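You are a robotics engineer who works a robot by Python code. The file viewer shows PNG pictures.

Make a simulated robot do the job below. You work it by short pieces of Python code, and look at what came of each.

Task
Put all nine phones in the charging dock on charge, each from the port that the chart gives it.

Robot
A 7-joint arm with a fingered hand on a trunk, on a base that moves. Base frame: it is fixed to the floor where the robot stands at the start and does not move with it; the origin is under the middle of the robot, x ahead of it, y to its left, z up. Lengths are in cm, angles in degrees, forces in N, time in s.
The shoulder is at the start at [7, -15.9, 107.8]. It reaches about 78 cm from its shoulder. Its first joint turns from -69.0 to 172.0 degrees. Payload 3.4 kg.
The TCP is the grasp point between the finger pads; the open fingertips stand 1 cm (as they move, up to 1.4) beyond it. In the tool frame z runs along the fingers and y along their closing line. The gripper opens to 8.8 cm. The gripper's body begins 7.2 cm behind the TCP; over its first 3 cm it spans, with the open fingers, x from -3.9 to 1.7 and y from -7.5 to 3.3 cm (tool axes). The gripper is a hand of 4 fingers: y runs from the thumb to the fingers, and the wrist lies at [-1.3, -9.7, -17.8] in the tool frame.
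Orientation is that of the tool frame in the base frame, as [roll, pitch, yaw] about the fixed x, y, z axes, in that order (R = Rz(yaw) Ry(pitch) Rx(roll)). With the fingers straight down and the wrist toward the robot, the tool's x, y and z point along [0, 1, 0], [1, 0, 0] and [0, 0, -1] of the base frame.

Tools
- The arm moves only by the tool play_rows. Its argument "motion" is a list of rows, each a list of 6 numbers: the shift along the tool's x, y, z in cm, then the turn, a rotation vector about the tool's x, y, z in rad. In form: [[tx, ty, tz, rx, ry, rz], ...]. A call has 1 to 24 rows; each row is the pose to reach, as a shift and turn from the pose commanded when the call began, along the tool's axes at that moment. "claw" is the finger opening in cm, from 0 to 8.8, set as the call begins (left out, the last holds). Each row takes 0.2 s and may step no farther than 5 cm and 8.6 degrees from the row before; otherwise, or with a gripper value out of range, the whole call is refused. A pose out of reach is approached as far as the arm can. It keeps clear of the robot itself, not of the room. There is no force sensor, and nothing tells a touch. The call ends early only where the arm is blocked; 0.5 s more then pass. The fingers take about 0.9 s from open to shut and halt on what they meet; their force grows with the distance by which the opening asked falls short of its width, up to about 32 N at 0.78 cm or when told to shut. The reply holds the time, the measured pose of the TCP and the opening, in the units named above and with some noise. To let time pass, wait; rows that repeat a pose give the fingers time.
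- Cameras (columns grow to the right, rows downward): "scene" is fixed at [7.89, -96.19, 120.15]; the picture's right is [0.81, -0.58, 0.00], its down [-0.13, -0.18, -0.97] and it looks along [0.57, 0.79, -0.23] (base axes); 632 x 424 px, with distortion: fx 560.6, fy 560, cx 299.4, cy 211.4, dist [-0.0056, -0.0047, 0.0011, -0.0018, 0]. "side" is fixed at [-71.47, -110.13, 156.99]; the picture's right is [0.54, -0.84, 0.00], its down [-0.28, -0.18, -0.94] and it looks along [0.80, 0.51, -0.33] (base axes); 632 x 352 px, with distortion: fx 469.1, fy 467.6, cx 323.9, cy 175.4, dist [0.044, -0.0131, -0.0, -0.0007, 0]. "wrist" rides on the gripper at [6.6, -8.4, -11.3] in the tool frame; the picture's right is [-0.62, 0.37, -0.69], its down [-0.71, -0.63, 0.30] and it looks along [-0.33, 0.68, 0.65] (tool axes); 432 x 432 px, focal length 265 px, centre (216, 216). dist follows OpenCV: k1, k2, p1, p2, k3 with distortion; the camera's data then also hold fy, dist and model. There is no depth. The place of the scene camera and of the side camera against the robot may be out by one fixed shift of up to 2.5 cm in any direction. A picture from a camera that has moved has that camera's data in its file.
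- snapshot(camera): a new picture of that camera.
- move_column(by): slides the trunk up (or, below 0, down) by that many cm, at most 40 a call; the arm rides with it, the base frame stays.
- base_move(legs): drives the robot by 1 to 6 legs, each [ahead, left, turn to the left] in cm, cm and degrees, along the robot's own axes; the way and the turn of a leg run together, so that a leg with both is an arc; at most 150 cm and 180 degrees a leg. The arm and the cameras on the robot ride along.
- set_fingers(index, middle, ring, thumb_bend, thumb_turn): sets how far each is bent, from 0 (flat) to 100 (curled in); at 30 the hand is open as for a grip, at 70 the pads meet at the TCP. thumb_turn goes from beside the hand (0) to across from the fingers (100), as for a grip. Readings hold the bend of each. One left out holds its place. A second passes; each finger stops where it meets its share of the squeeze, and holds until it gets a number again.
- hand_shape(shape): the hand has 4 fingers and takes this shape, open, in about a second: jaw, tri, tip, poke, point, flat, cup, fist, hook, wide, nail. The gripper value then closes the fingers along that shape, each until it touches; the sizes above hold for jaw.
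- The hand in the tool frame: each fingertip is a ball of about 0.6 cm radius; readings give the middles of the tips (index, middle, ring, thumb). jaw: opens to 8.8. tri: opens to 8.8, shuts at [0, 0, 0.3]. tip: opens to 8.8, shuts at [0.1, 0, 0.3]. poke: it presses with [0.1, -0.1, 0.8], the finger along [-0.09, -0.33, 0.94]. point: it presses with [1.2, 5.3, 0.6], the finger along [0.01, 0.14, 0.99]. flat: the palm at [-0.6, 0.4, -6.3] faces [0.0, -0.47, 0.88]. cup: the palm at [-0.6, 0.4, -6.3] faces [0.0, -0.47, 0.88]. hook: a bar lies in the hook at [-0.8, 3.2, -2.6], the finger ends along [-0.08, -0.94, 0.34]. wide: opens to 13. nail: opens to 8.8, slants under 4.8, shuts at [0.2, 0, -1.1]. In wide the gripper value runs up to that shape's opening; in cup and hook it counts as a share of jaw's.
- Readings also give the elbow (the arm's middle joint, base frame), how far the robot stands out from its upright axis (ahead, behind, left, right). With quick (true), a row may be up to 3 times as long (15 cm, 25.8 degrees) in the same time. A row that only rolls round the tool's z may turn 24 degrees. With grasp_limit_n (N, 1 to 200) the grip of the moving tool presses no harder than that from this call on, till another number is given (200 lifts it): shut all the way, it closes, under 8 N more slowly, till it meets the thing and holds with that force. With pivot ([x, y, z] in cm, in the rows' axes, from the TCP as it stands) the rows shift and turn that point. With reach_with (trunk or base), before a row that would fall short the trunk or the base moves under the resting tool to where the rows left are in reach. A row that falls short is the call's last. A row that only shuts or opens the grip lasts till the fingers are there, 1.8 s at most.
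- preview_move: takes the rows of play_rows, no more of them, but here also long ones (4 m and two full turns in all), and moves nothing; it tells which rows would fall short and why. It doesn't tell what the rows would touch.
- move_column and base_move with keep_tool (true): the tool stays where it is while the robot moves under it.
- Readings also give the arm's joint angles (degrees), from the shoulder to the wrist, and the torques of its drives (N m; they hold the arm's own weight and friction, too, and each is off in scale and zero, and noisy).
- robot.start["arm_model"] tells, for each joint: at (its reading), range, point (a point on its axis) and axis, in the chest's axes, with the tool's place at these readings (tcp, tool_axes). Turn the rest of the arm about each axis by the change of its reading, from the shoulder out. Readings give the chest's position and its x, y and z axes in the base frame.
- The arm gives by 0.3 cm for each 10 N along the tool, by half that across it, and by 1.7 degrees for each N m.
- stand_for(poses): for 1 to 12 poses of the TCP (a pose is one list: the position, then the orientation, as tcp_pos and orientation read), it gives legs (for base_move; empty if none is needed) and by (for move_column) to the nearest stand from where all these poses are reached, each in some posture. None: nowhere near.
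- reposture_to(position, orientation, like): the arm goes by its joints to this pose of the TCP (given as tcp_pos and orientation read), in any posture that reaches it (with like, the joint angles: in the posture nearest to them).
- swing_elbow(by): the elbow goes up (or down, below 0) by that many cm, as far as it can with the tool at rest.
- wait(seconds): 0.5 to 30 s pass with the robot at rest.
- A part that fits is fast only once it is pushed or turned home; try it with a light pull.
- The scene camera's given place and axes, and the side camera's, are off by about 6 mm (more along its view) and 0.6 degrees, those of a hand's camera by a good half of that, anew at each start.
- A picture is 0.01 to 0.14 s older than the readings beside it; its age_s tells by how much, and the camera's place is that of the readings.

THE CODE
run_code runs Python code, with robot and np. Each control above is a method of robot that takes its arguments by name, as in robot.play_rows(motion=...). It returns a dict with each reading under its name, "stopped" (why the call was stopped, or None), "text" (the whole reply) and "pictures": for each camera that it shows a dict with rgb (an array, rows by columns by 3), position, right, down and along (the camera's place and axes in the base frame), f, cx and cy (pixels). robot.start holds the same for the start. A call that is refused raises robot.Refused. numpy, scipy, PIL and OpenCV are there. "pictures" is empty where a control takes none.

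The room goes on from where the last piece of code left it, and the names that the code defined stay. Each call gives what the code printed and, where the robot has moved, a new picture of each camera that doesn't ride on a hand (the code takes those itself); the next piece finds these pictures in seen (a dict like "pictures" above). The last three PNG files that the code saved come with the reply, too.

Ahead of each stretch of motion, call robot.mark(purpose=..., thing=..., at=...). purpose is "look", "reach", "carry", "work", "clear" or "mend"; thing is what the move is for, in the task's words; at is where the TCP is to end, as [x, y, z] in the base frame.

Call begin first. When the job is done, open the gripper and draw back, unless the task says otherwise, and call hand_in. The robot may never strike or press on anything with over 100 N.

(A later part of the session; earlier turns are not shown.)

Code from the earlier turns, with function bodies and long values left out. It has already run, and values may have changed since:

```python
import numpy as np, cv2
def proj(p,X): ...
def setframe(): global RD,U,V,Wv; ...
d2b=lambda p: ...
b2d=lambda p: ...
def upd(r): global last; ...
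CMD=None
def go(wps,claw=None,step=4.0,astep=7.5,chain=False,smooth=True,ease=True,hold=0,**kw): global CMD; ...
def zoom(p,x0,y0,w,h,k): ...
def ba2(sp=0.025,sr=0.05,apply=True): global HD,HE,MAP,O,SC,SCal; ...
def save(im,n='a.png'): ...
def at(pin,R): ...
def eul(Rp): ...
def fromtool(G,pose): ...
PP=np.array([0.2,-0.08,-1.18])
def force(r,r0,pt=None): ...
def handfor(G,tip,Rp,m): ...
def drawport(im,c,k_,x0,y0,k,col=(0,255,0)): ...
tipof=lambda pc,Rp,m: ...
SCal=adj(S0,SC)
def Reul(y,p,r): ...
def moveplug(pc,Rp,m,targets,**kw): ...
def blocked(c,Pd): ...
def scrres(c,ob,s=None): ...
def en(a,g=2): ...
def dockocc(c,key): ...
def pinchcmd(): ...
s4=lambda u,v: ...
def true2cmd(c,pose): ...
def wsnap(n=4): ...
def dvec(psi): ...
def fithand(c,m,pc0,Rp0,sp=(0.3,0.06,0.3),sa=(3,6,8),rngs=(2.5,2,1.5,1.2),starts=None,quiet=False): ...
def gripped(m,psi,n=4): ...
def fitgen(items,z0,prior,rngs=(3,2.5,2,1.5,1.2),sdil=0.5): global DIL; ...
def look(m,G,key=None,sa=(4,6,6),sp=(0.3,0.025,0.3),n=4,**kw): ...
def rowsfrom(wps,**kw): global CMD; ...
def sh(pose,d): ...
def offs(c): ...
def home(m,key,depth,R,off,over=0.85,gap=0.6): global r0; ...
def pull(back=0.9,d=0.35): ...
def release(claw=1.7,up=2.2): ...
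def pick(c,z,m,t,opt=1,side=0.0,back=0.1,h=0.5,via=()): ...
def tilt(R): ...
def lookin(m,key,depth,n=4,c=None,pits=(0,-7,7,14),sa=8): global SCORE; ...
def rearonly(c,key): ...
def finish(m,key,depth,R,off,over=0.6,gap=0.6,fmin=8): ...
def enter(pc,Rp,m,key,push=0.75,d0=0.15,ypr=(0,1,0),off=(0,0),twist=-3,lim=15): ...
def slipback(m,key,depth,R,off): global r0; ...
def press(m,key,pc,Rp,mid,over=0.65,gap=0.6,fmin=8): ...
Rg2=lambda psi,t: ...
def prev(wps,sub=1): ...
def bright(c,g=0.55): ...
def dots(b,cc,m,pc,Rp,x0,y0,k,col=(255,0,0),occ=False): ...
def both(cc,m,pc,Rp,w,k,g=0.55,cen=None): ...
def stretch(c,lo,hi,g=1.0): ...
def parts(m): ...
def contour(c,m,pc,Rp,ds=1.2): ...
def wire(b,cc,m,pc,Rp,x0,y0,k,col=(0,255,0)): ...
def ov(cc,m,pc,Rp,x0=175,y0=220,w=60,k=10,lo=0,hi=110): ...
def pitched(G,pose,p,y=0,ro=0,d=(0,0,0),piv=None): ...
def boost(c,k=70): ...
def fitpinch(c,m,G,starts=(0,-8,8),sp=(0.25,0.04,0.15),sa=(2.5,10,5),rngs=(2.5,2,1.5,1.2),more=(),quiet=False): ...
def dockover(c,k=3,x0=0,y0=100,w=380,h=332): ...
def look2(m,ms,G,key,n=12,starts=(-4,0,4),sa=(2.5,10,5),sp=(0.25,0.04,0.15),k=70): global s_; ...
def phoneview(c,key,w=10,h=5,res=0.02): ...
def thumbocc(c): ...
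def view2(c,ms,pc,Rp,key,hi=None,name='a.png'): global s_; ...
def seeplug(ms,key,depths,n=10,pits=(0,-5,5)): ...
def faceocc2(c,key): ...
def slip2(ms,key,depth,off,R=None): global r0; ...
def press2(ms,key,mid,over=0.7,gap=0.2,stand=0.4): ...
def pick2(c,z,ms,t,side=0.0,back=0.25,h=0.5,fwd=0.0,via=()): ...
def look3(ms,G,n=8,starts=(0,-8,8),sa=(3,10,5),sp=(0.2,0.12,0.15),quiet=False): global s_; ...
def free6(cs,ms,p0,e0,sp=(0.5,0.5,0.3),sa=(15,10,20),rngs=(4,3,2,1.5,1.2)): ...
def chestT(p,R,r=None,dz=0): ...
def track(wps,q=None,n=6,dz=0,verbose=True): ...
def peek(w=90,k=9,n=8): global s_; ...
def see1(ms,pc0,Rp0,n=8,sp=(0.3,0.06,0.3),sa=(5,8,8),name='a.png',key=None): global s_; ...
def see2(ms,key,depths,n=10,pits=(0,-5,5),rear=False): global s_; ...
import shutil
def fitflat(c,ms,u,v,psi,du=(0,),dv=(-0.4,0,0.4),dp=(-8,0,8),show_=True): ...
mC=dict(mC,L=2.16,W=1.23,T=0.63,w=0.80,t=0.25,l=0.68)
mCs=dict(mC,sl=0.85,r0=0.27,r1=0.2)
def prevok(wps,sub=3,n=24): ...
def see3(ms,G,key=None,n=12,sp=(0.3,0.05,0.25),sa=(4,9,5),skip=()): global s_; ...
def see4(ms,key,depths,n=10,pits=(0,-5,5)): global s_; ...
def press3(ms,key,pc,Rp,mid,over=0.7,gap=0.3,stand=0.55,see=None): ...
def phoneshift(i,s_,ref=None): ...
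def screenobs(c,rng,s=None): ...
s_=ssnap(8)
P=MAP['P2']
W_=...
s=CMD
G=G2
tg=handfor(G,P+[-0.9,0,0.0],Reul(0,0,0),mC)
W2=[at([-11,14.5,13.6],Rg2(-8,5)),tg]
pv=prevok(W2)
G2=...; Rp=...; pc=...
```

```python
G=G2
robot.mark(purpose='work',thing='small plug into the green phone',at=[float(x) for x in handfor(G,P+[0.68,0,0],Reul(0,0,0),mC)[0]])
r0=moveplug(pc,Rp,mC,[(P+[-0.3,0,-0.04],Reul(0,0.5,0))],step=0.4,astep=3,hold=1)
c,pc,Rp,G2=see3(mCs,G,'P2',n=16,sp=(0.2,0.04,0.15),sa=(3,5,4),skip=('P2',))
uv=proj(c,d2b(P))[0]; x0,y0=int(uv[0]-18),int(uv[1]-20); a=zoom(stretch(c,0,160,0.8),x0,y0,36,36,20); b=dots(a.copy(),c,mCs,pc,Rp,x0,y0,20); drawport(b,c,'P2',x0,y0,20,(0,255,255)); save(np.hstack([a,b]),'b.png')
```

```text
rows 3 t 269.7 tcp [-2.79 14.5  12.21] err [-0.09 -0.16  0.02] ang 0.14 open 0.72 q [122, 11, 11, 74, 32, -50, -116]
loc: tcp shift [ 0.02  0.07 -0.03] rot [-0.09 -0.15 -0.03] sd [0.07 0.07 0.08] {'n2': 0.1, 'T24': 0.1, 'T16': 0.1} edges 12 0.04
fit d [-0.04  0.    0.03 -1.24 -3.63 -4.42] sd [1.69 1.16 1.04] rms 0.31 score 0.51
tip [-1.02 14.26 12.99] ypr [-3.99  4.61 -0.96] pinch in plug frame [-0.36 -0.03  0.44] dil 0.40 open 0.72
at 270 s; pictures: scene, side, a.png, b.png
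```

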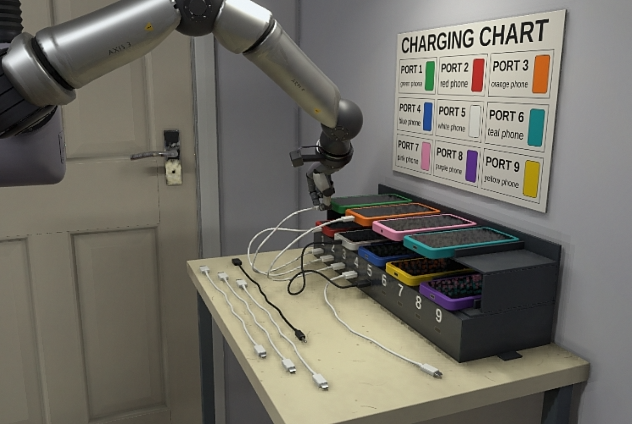

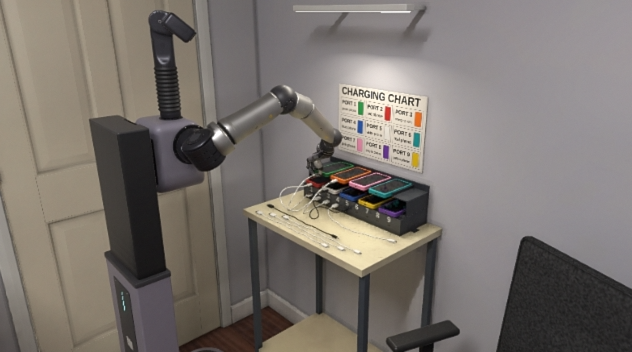

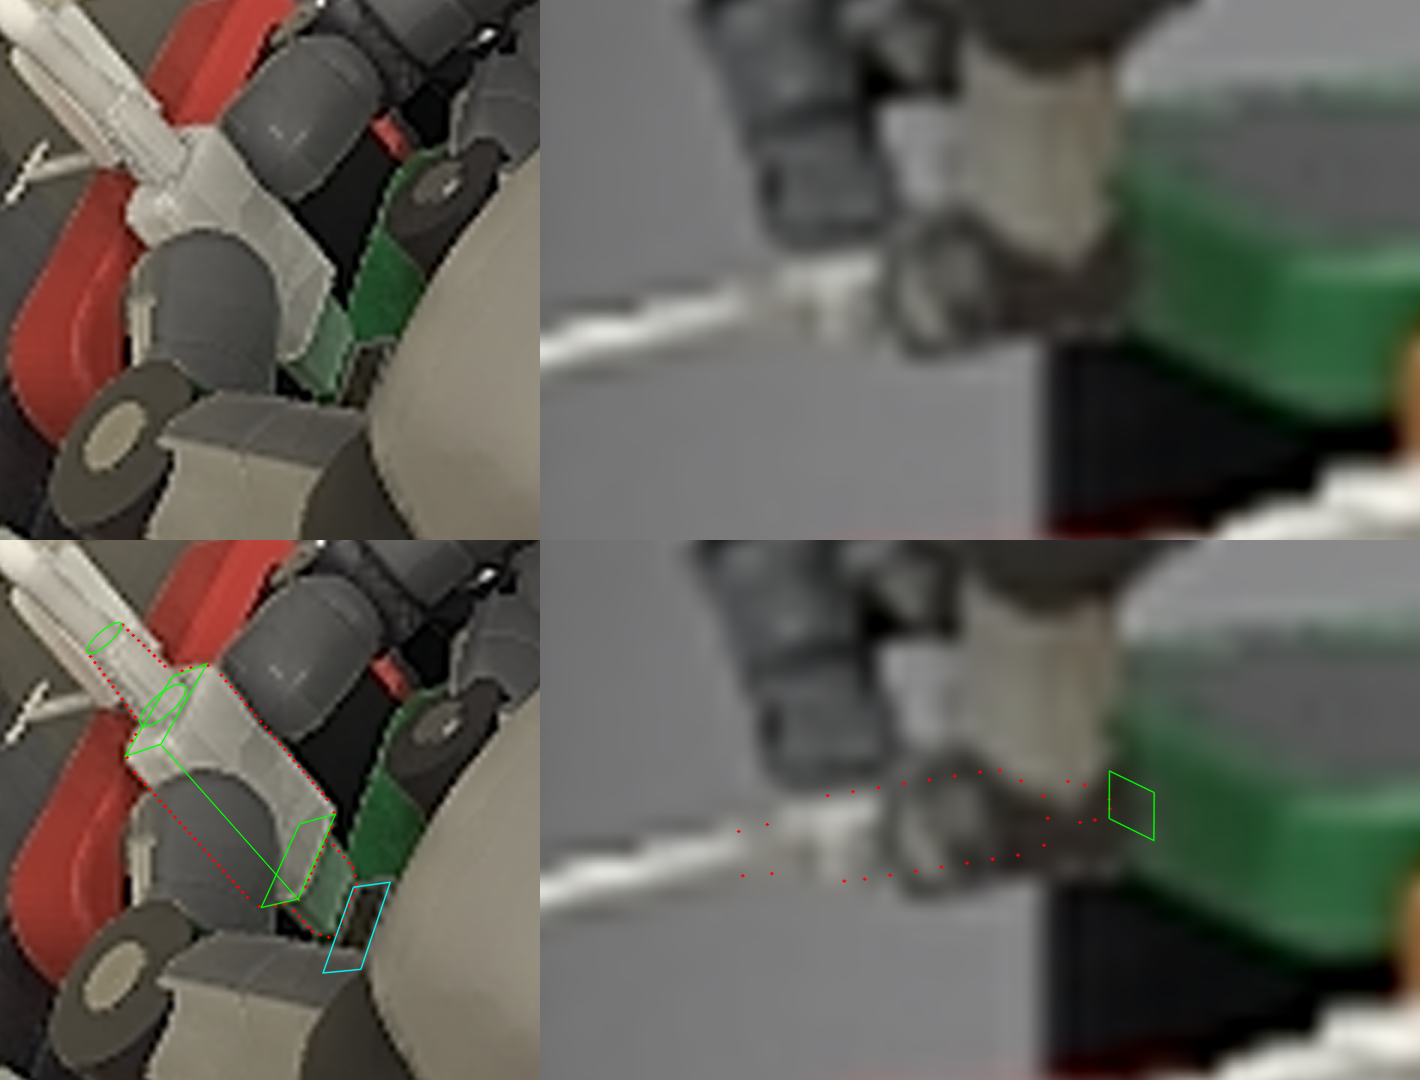

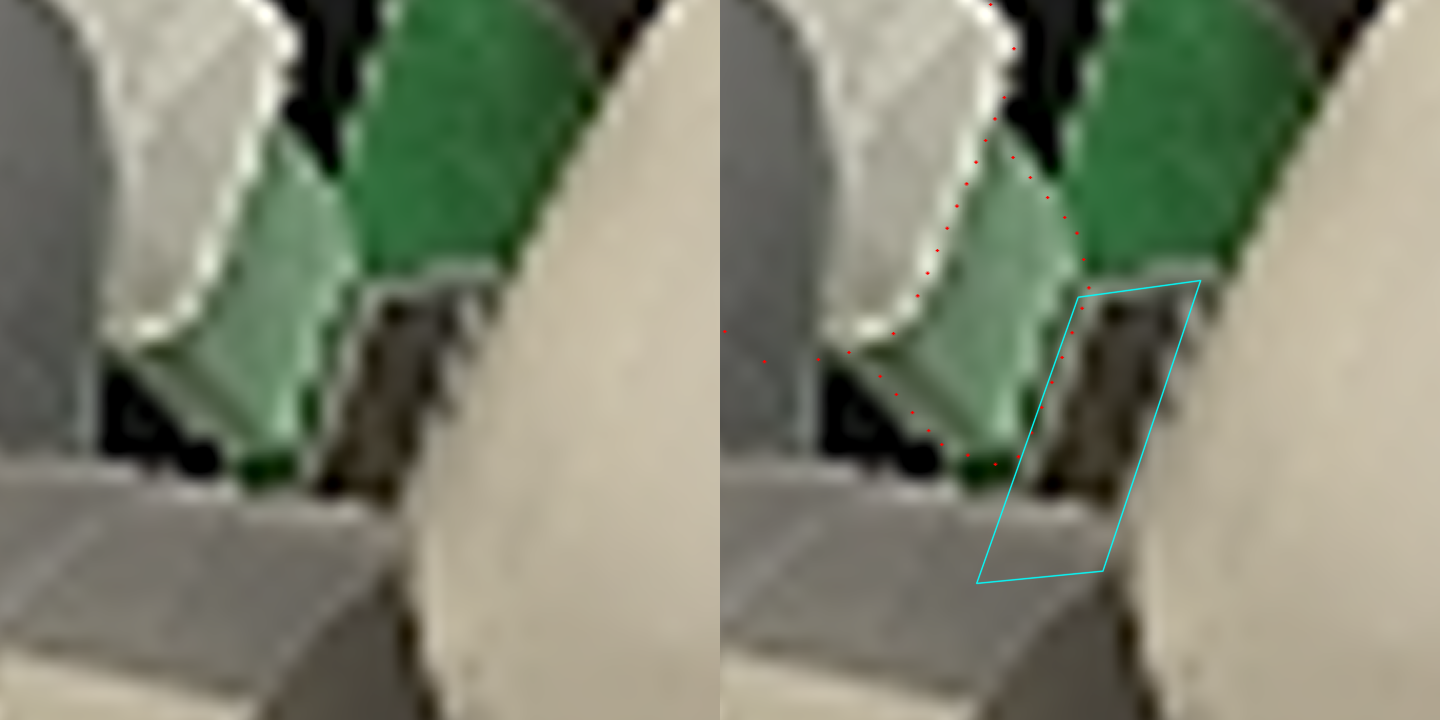

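```python
pc,Rp=fromtool(G,c['pose']); print(tipof(pc,Rp,mC),eul(Rp)); OFF=offs(c); print(OFF)
ok=enter(pc,Rp,mC,'P2',push=0.8,d0=0.18,ypr=(0.5,0.5,0),off=(0.0,-0.02),twist=3.5,lim=12)
c,pc,Rp,mid=see4(mCs,'P2',[0.1,0.35,0.65])
```

```text
[-0.97 14.4  12.85] [0.4  0.94 0.07]
[0.07 0.09 0.01]
rows 2 t 271.1 tcp [-2.24 14.56 12.09] err [-0.04 -0.08 -0.1 ] ang 0.37 open 0.73 q [121, 10, 11, 72, 32, -51, -115]
mouth F [-1.64 -0.62  0.52]
rows 5 t 272.5 tcp [-1.71 14.58 12.27] err [-0.3  -0.07  0.08] ang 0.42 open 0.69 q [118, 9, 11, 66, 31, -56, -115]
F [-6.88 -0.64  1.26]
loc: tcp shift [-0.08 -0.02 -0.14] rot [-0.14 -0.14 -0.13] sd [0.09 0.08 0.09] {'n2': 0.4, 'T16': 0.0} edges 11 0.13
depth 0.33 tip [-0.31 14.35 12.87] ypr [-2.2   3.   -2.91] rear [-3.14 14.46 12.72] score 0.66
tips [[-2.35, 15.3, 13.18], [-2.16, 13.27, 13.25]] open 0.69
at 272 s; pictures: scene, side, a.png
```

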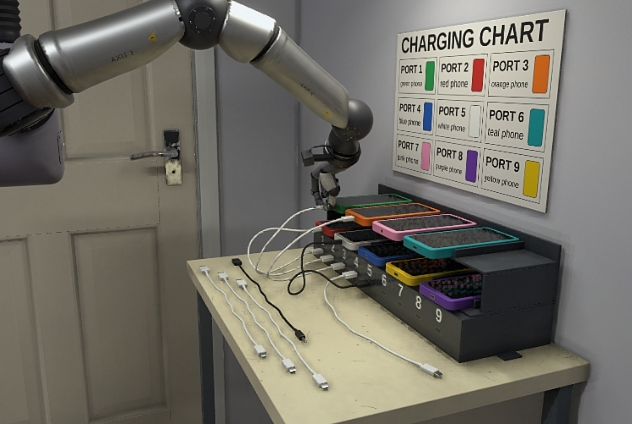

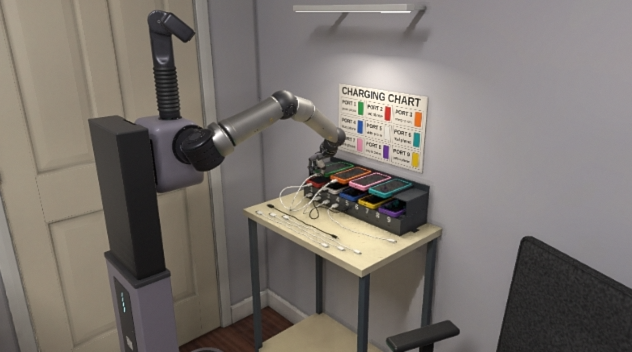

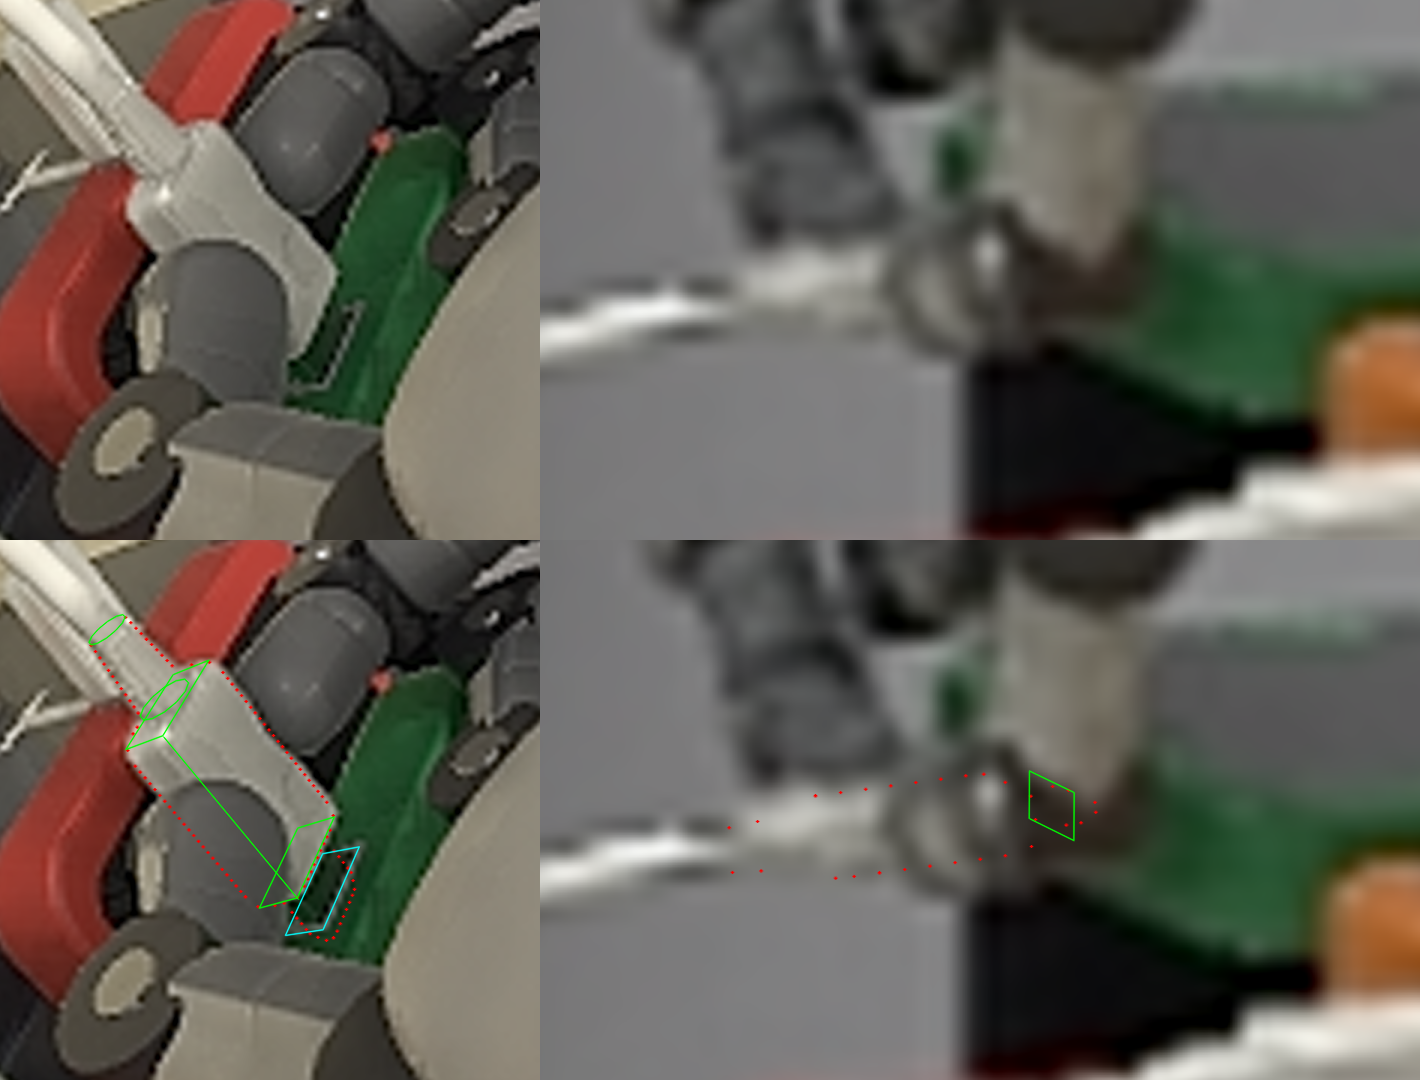

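```python
def slip3(ms,key,depth,OFF,R,see,ease=0.3):
    global r0
    P=MAP[key]; rear=P[0]+depth-ms['l']-ms['L']; tgp=np.array([rear-0.85,P[1],P[2]-0.12])+OFF
    s=CMD; rowsfrom([sh(s,[-ease,0,0])])
    r0=go([at(pinchcmd()+[-0.3,0,-0.1],CMD[1]),at(tgp,R)],claw=ms['W']+0.5,step=0.6,astep=4,chain=True,hold=1)
    return see(ms,key,[depth-0.15,depth+0.05],pits=(0,6,12))
c,pc,Rp,mid=slip3(mCs,'P2',0.3,OFF,Rg2(0.5,16),see4); shutil.copy('a.png','b.png')
d_=tipof(pc,Rp,mC)[0]-P[0]
if SCORE>0.5 and 0.12<d_<0.5 and abs(eul(Rp)[1])<12:
    c,pc,Rp,mid=press3(mCs,'P2',pc,Rp,mid,see=see4)
```

```text
rows 5 t 274.5 tcp [-3.36 14.45 11.75] err [ 0.08 -0.1   0.08] ang 0.36 open 1.7 q [126, 15, 13, 86, 34, -36, -130]
loc: tcp shift [-0.08  0.02 -0.11] rot [-0.22 -0.05 -0.1 ] sd [0.07 0.09 0.06] {'n2': 0.4, 'T23': 0.1, 'T22': 0.1, 'T24': 0.1, 'T21': 0.2} edges 13 0.12
depth 0.21 tip [-0.43 14.38 12.9 ] ypr [ 3.33 10.37 -2.04] rear [-3.22 14.22 12.39] score 0.68
tips [[-3.91, 15.99, 12.61], [-3.88, 12.96, 12.62]] open 1.7
pressed F [-9.72  3.65 -0.9 ] open 0.67
loc: tcp shift [-0.15  0.09 -0.09] rot [-0.17  0.22  0.22] sd [0.08 0.1  0.08] {'n2': 0.2, 'T16': 0.1} edges 13 0.18
depth 0.26 tip [-0.38 14.35 12.82] ypr [-5.19 -7.38 -1.86] rear [-3.18 14.61 13.19] score 0.66
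tips [[-3.29, 15.69, 12.83], [-3.18, 14.01, 12.88]] open 0.67
tips behind home shoulders by 0.44
at 277 s; pictures: scene, side, b.png, a.png
```

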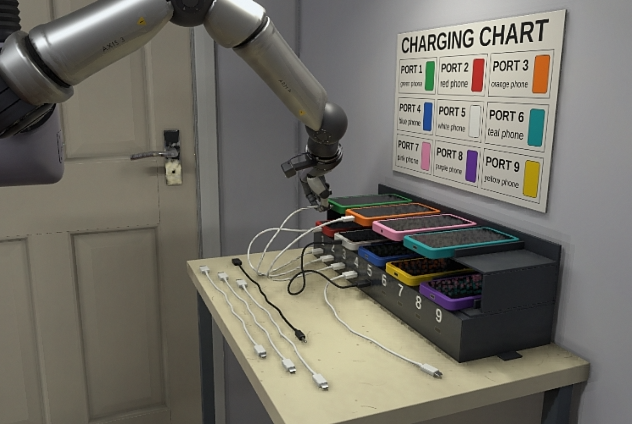

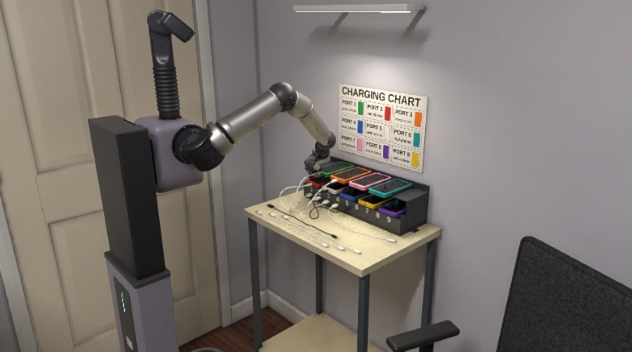

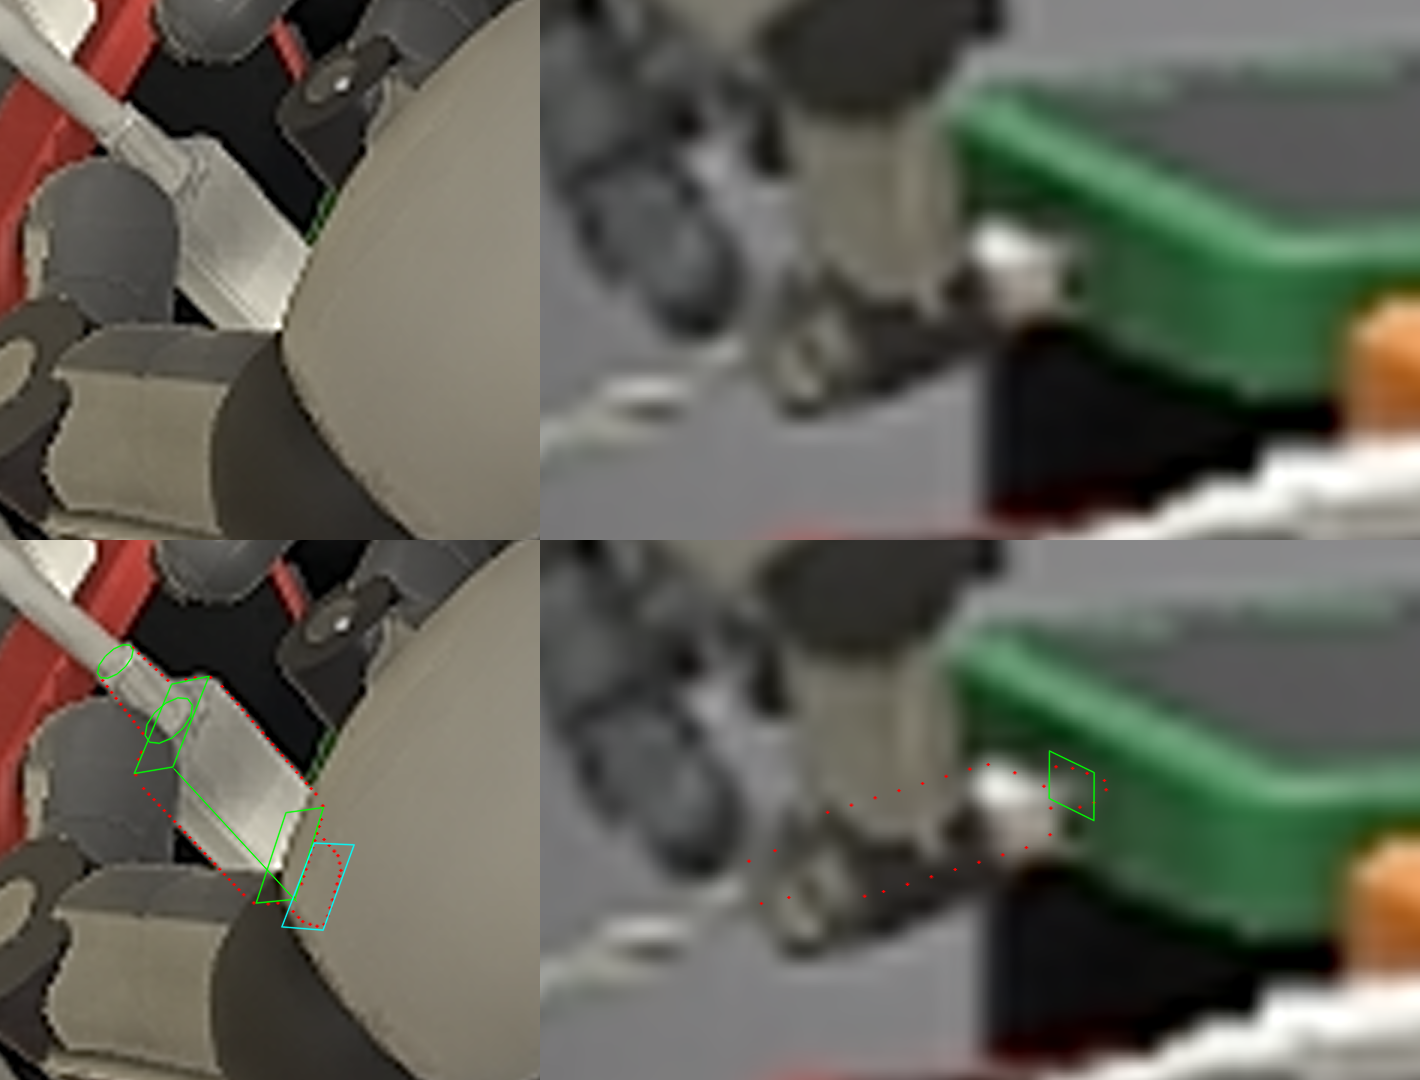

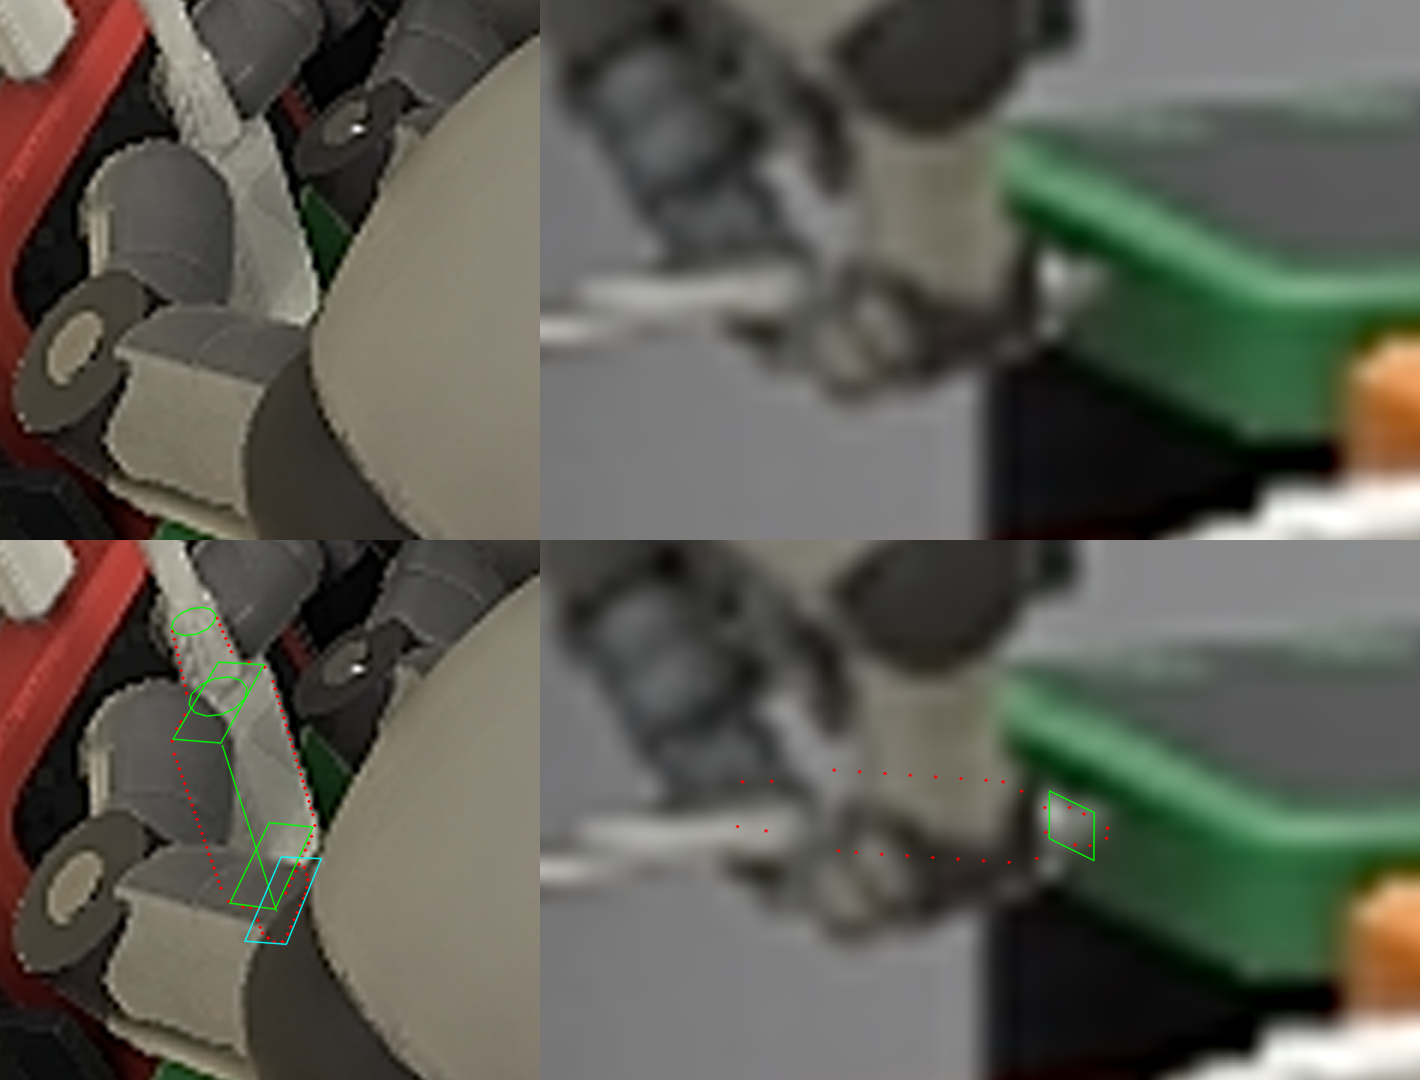

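```python
print(last['fingertips'],pinchcmd())
robot.mark(purpose='mend',thing='small plug askew in the green phone',at=[float(x) for x in CMD[0]+RD@np.array([-1.0,0,-0.1])])
s=CMD; r=rowsfrom([sh(s,[-0.4,-0.05,-0.03]),sh(s,[-0.8,-0.1,-0.07]),sh(s,[-1.05,-0.1,-0.1]),sh(s,[-1.05,-0.1,-0.1])]); print(force(r,r0,PP),r['fingertips'])
c,pc,Rp,mid=see4(mCs,'P2',[0.1,0.3],pits=(0,-6,6))
```

```text
[[0.27, 1.01, -1.1], [-0.85, -0.35, -4.13], [-2.11, -0.57, -4.68], [0.18, -0.67, -1.14]] [-2.72 14.36 12.96]
(array([-0.42, -0.43,  0.12]), np.float64(1.315426820043)) [[0.33, 0.77, -0.96], [-0.7, -0.26, -4.59], [-2.13, -0.53, -5.34], [0.31, -0.48, -1.15]]
loc: tcp shift [-0.13 -0.07 -0.05] rot [-0.13  0.05 -0.26] sd [0.08 0.07 0.08] {'n2': 0.6, 'T23': 0.1, 'T22': 0.1, 'T16': 0.2} edges 12 0.12
depth 0.29 tip [-0.35 14.39 12.88] ypr [-0.35 -0.21  0.17] rear [-3.19 14.4  12.89] score 0.66
tips [[-3.8, 15.03, 12.56], [-3.82, 13.78, 12.74]] open 0.21
at 278 s; pictures: scene, side, a.png
```

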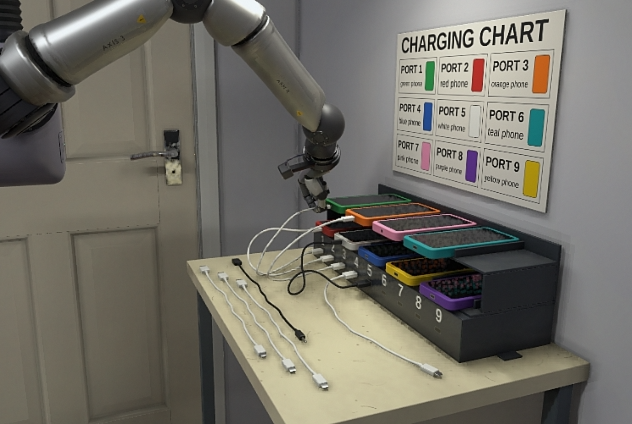

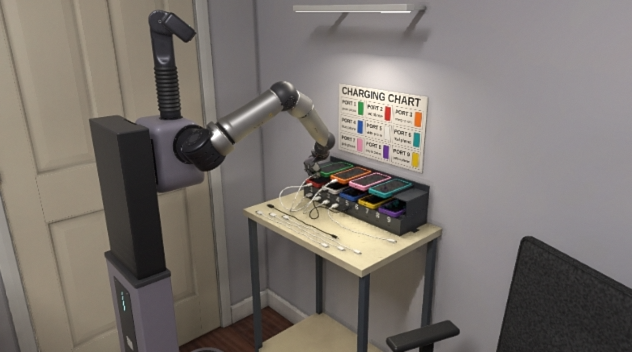

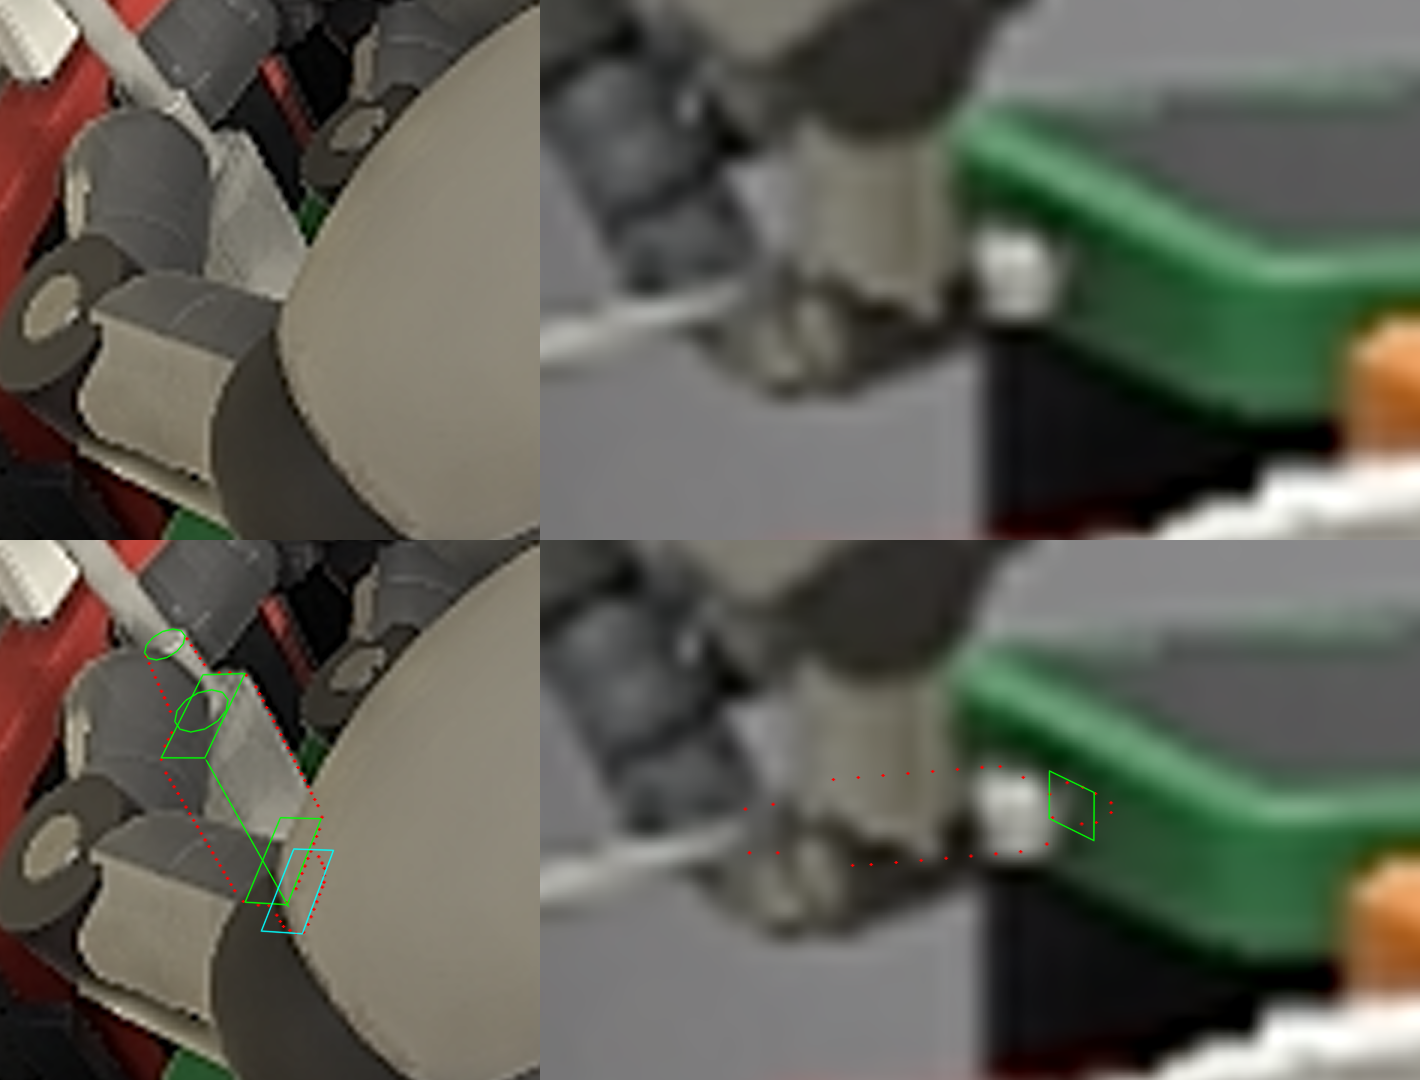

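```python
import inspect
c,pc,Rp,mid=see4(mCs,'P2',[0.2,0.4],pits=(0,-5,5))
print(b2d(pc),mid,P,mCs)
```

```text
loc: tcp shift [-0.11 -0.04 -0.08] rot [-0.17  0.06 -0.28] sd [0.08 0.09 0.08] {'n2': 0.4, 'T23': 0.1, 'T22': 0.1} edges 12 0.11
depth 0.30 tip [-0.34 14.38 12.87] ypr [-0.77  0.18  0.1 ] rear [-3.18 14.42 12.87] score 0.67
tips [[-3.78, 15.06, 12.53], [-3.8, 13.8, 12.71]] open 0.21
[-2.1  14.41 12.87] [-3.79 14.43 12.62] [-0.64 14.37 12.86] {'L': 2.16, 'W': 1.23, 'T': 0.63, 'r': np.float64(0.19820065549081164), 'l': 0.68, 'w': 0.8, 't': 0.25, 'rs': 0.08, 'ch': 0.12, 'cw': 0.04, 'sl': 0.85, 'r0': 0.27, 'r1': 0.2}
at 278 s; pictures: a.png
```

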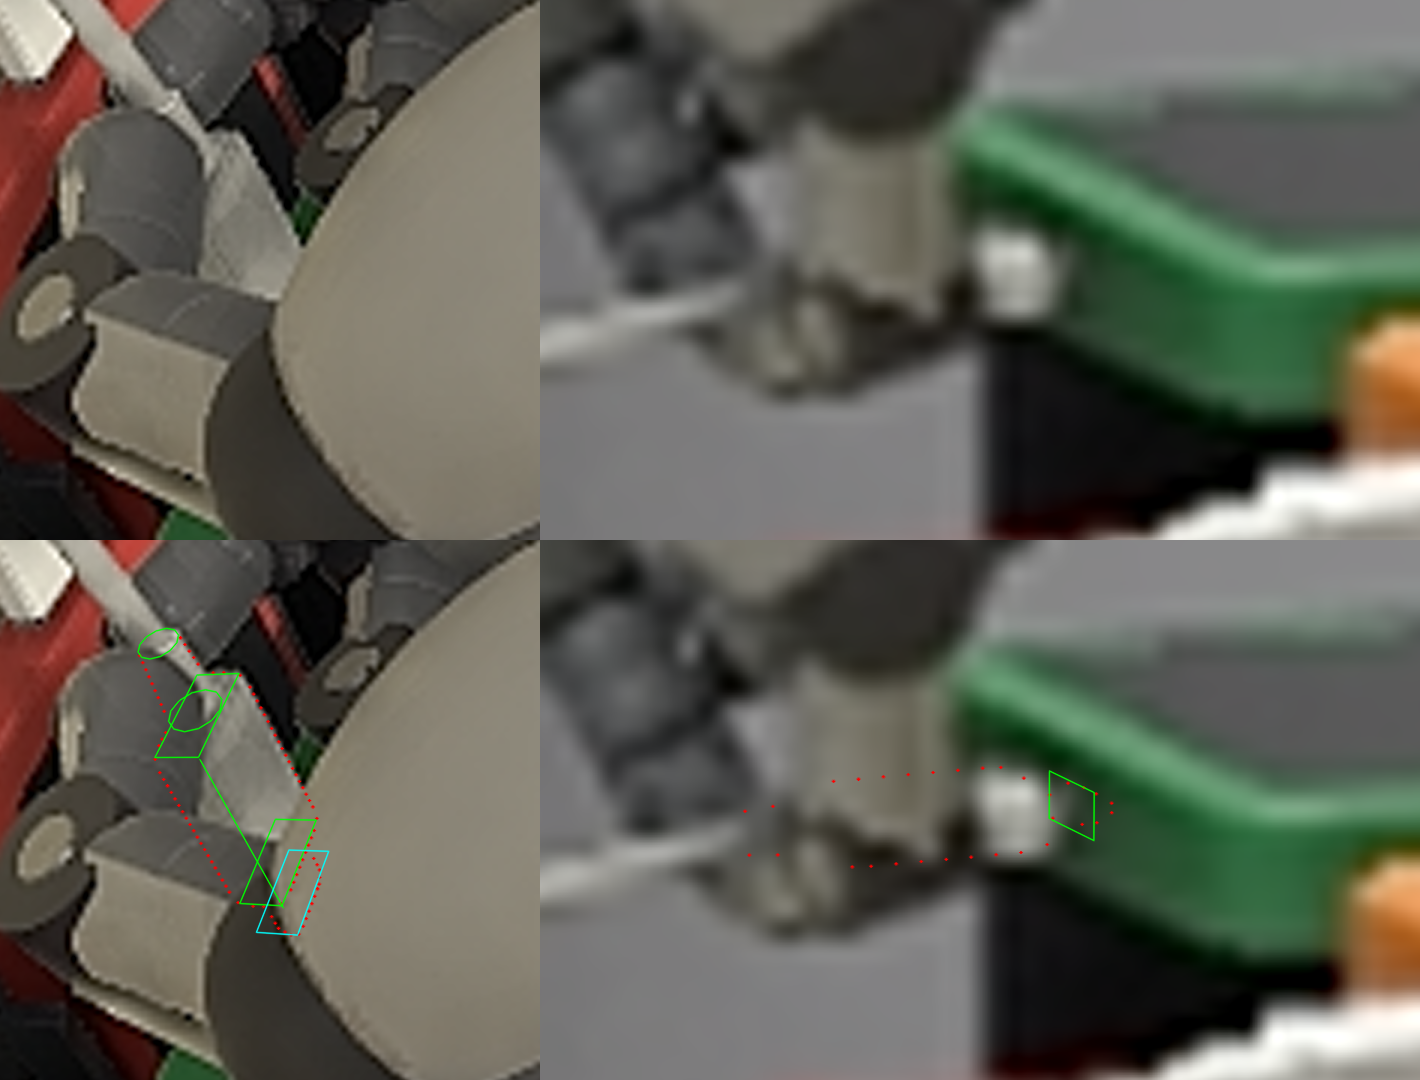

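```python
robot.mark(purpose='work',thing='plug in the green phone',at=(CMD[0]+RD@np.array([1.25,0,0])).round(1).tolist())
s=CMD
r=rowsfrom([s,sh(s,[0.2,-0.01,0]),sh(s,[0.45,-0.02,0]),sh(s,[0.7,-0.03,0])],claw=0,grasp_limit_n=22)
print(force(r,r0,PP),r['opening'])
c,pc,Rp,mid=see4(mCs,'P2',[0.3,0.5],pits=(0,-5,5))
```

```text
(array([-8.26,  0.03,  0.58]), np.float64(1.5044826574647805)) 0.22
loc: tcp shift [-0.01 -0.05 -0.15] rot [-0.19 -0.2  -0.15] sd [0.09 0.09 0.06] {'n2': 0.4, 'T24': 0.1, 'T21': 0.2, 'T16': 0.3} edges 12 0.11
depth 0.37 tip [-0.27 14.39 12.87] ypr [-2.28 -5.4   0.8 ] rear [-3.09 14.5  13.14] score 0.61
tips [[-3.6, 14.9, 12.78], [-3.8, 14.01, 12.96]] open 0.22
at 280 s; pictures: scene, side, a.png
```

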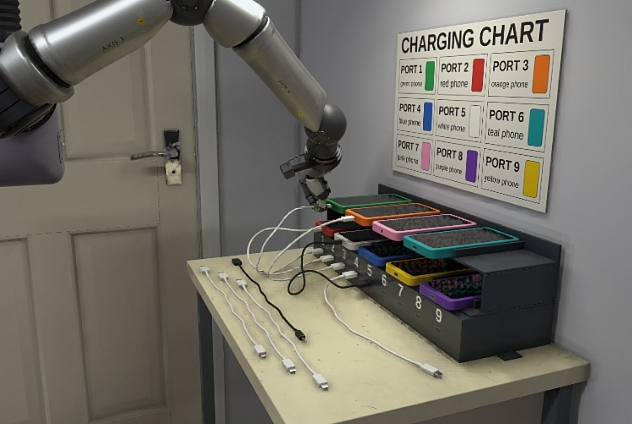

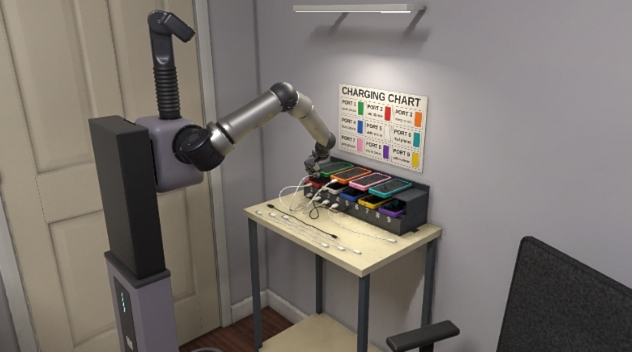

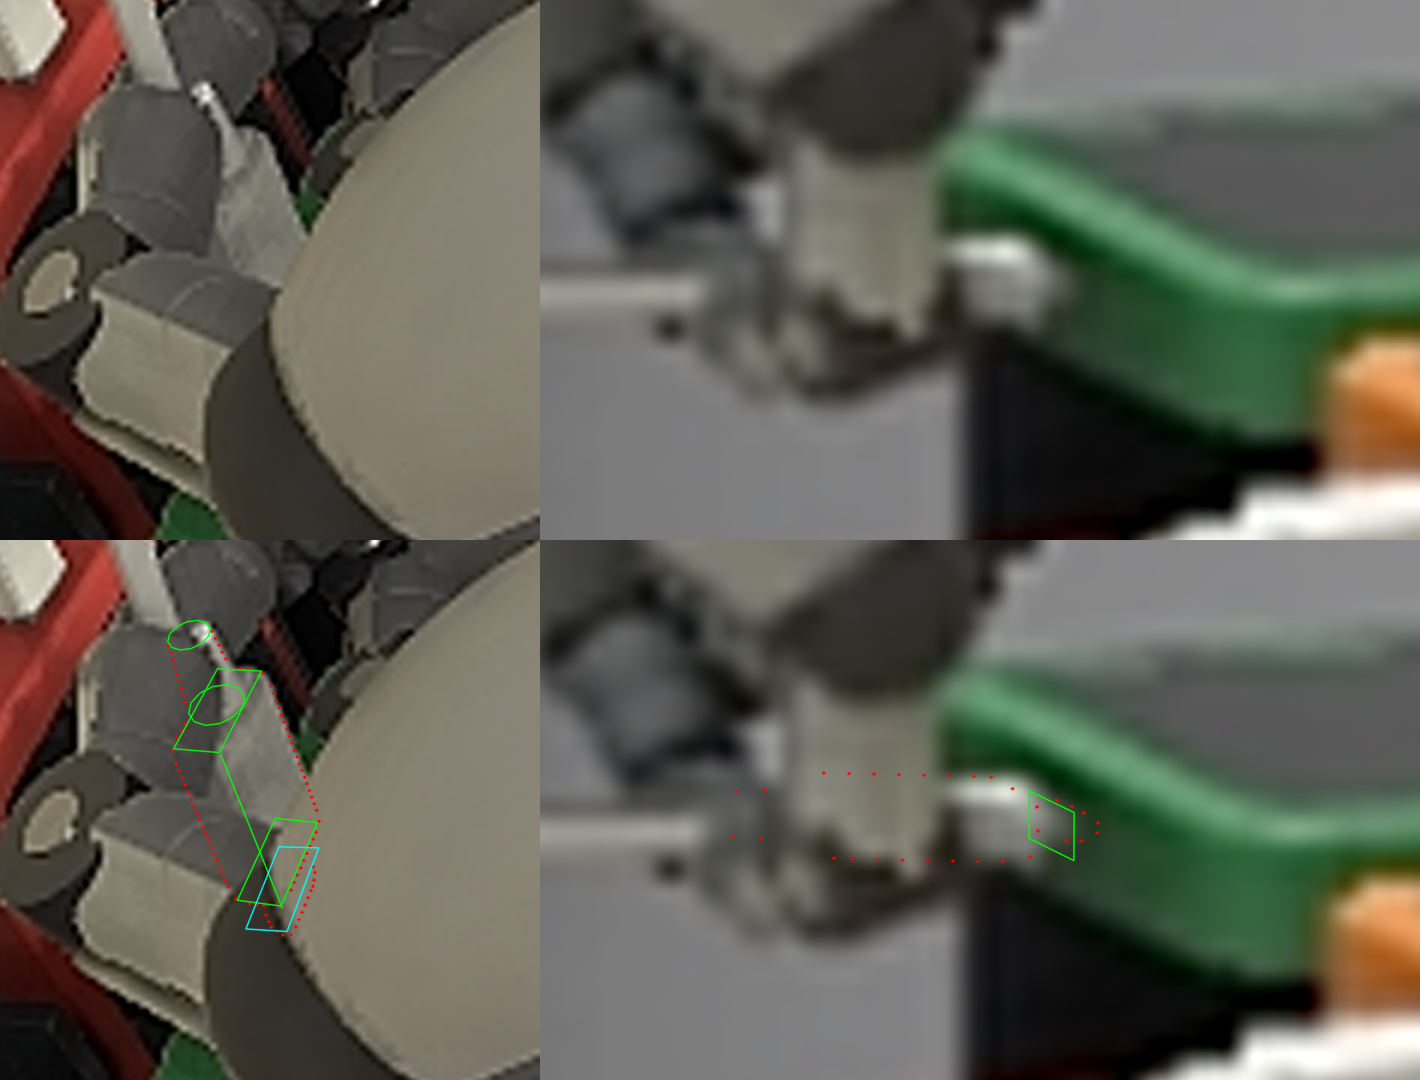

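```python
s=CMD
r=rowsfrom([sh(s,[0.0,-0.03,-0.17]),sh(s,[0.05,-0.06,-0.32]),sh(s,[0.2,-0.07,-0.38]),sh(s,[0.38,-0.08,-0.43]),sh(s,[0.38,-0.08,-0.43])])
print(force(r,r0,PP),r['opening'])
c,pc,Rp,mid=see4(mCs,'P2',[0.3,0.5,0.65],pits=(0,-5,5))
```

```text
(array([-0.19, -0.66, -1.53]), np.float64(1.4796241080393828)) 0.01
loc: tcp shift [-0.12  0.01 -0.06] rot [-0.3  -0.14 -0.17] sd [0.1  0.08 0.08] {'n2': 0.7, 'T24': 0.1, 'T21': 0.2, 'T16': 0.2} edges 10 0.16
depth 0.19 tip [-0.45 14.34 12.8 ] ypr [-3.06 -4.45 -0.86] rear [-3.28 14.49 13.02] score 0.23
tips [[-2.75, 14.52, 12.13], [-2.89, 14.01, 12.24]] open 0.01
at 282 s; pictures: scene, side, a.png
```

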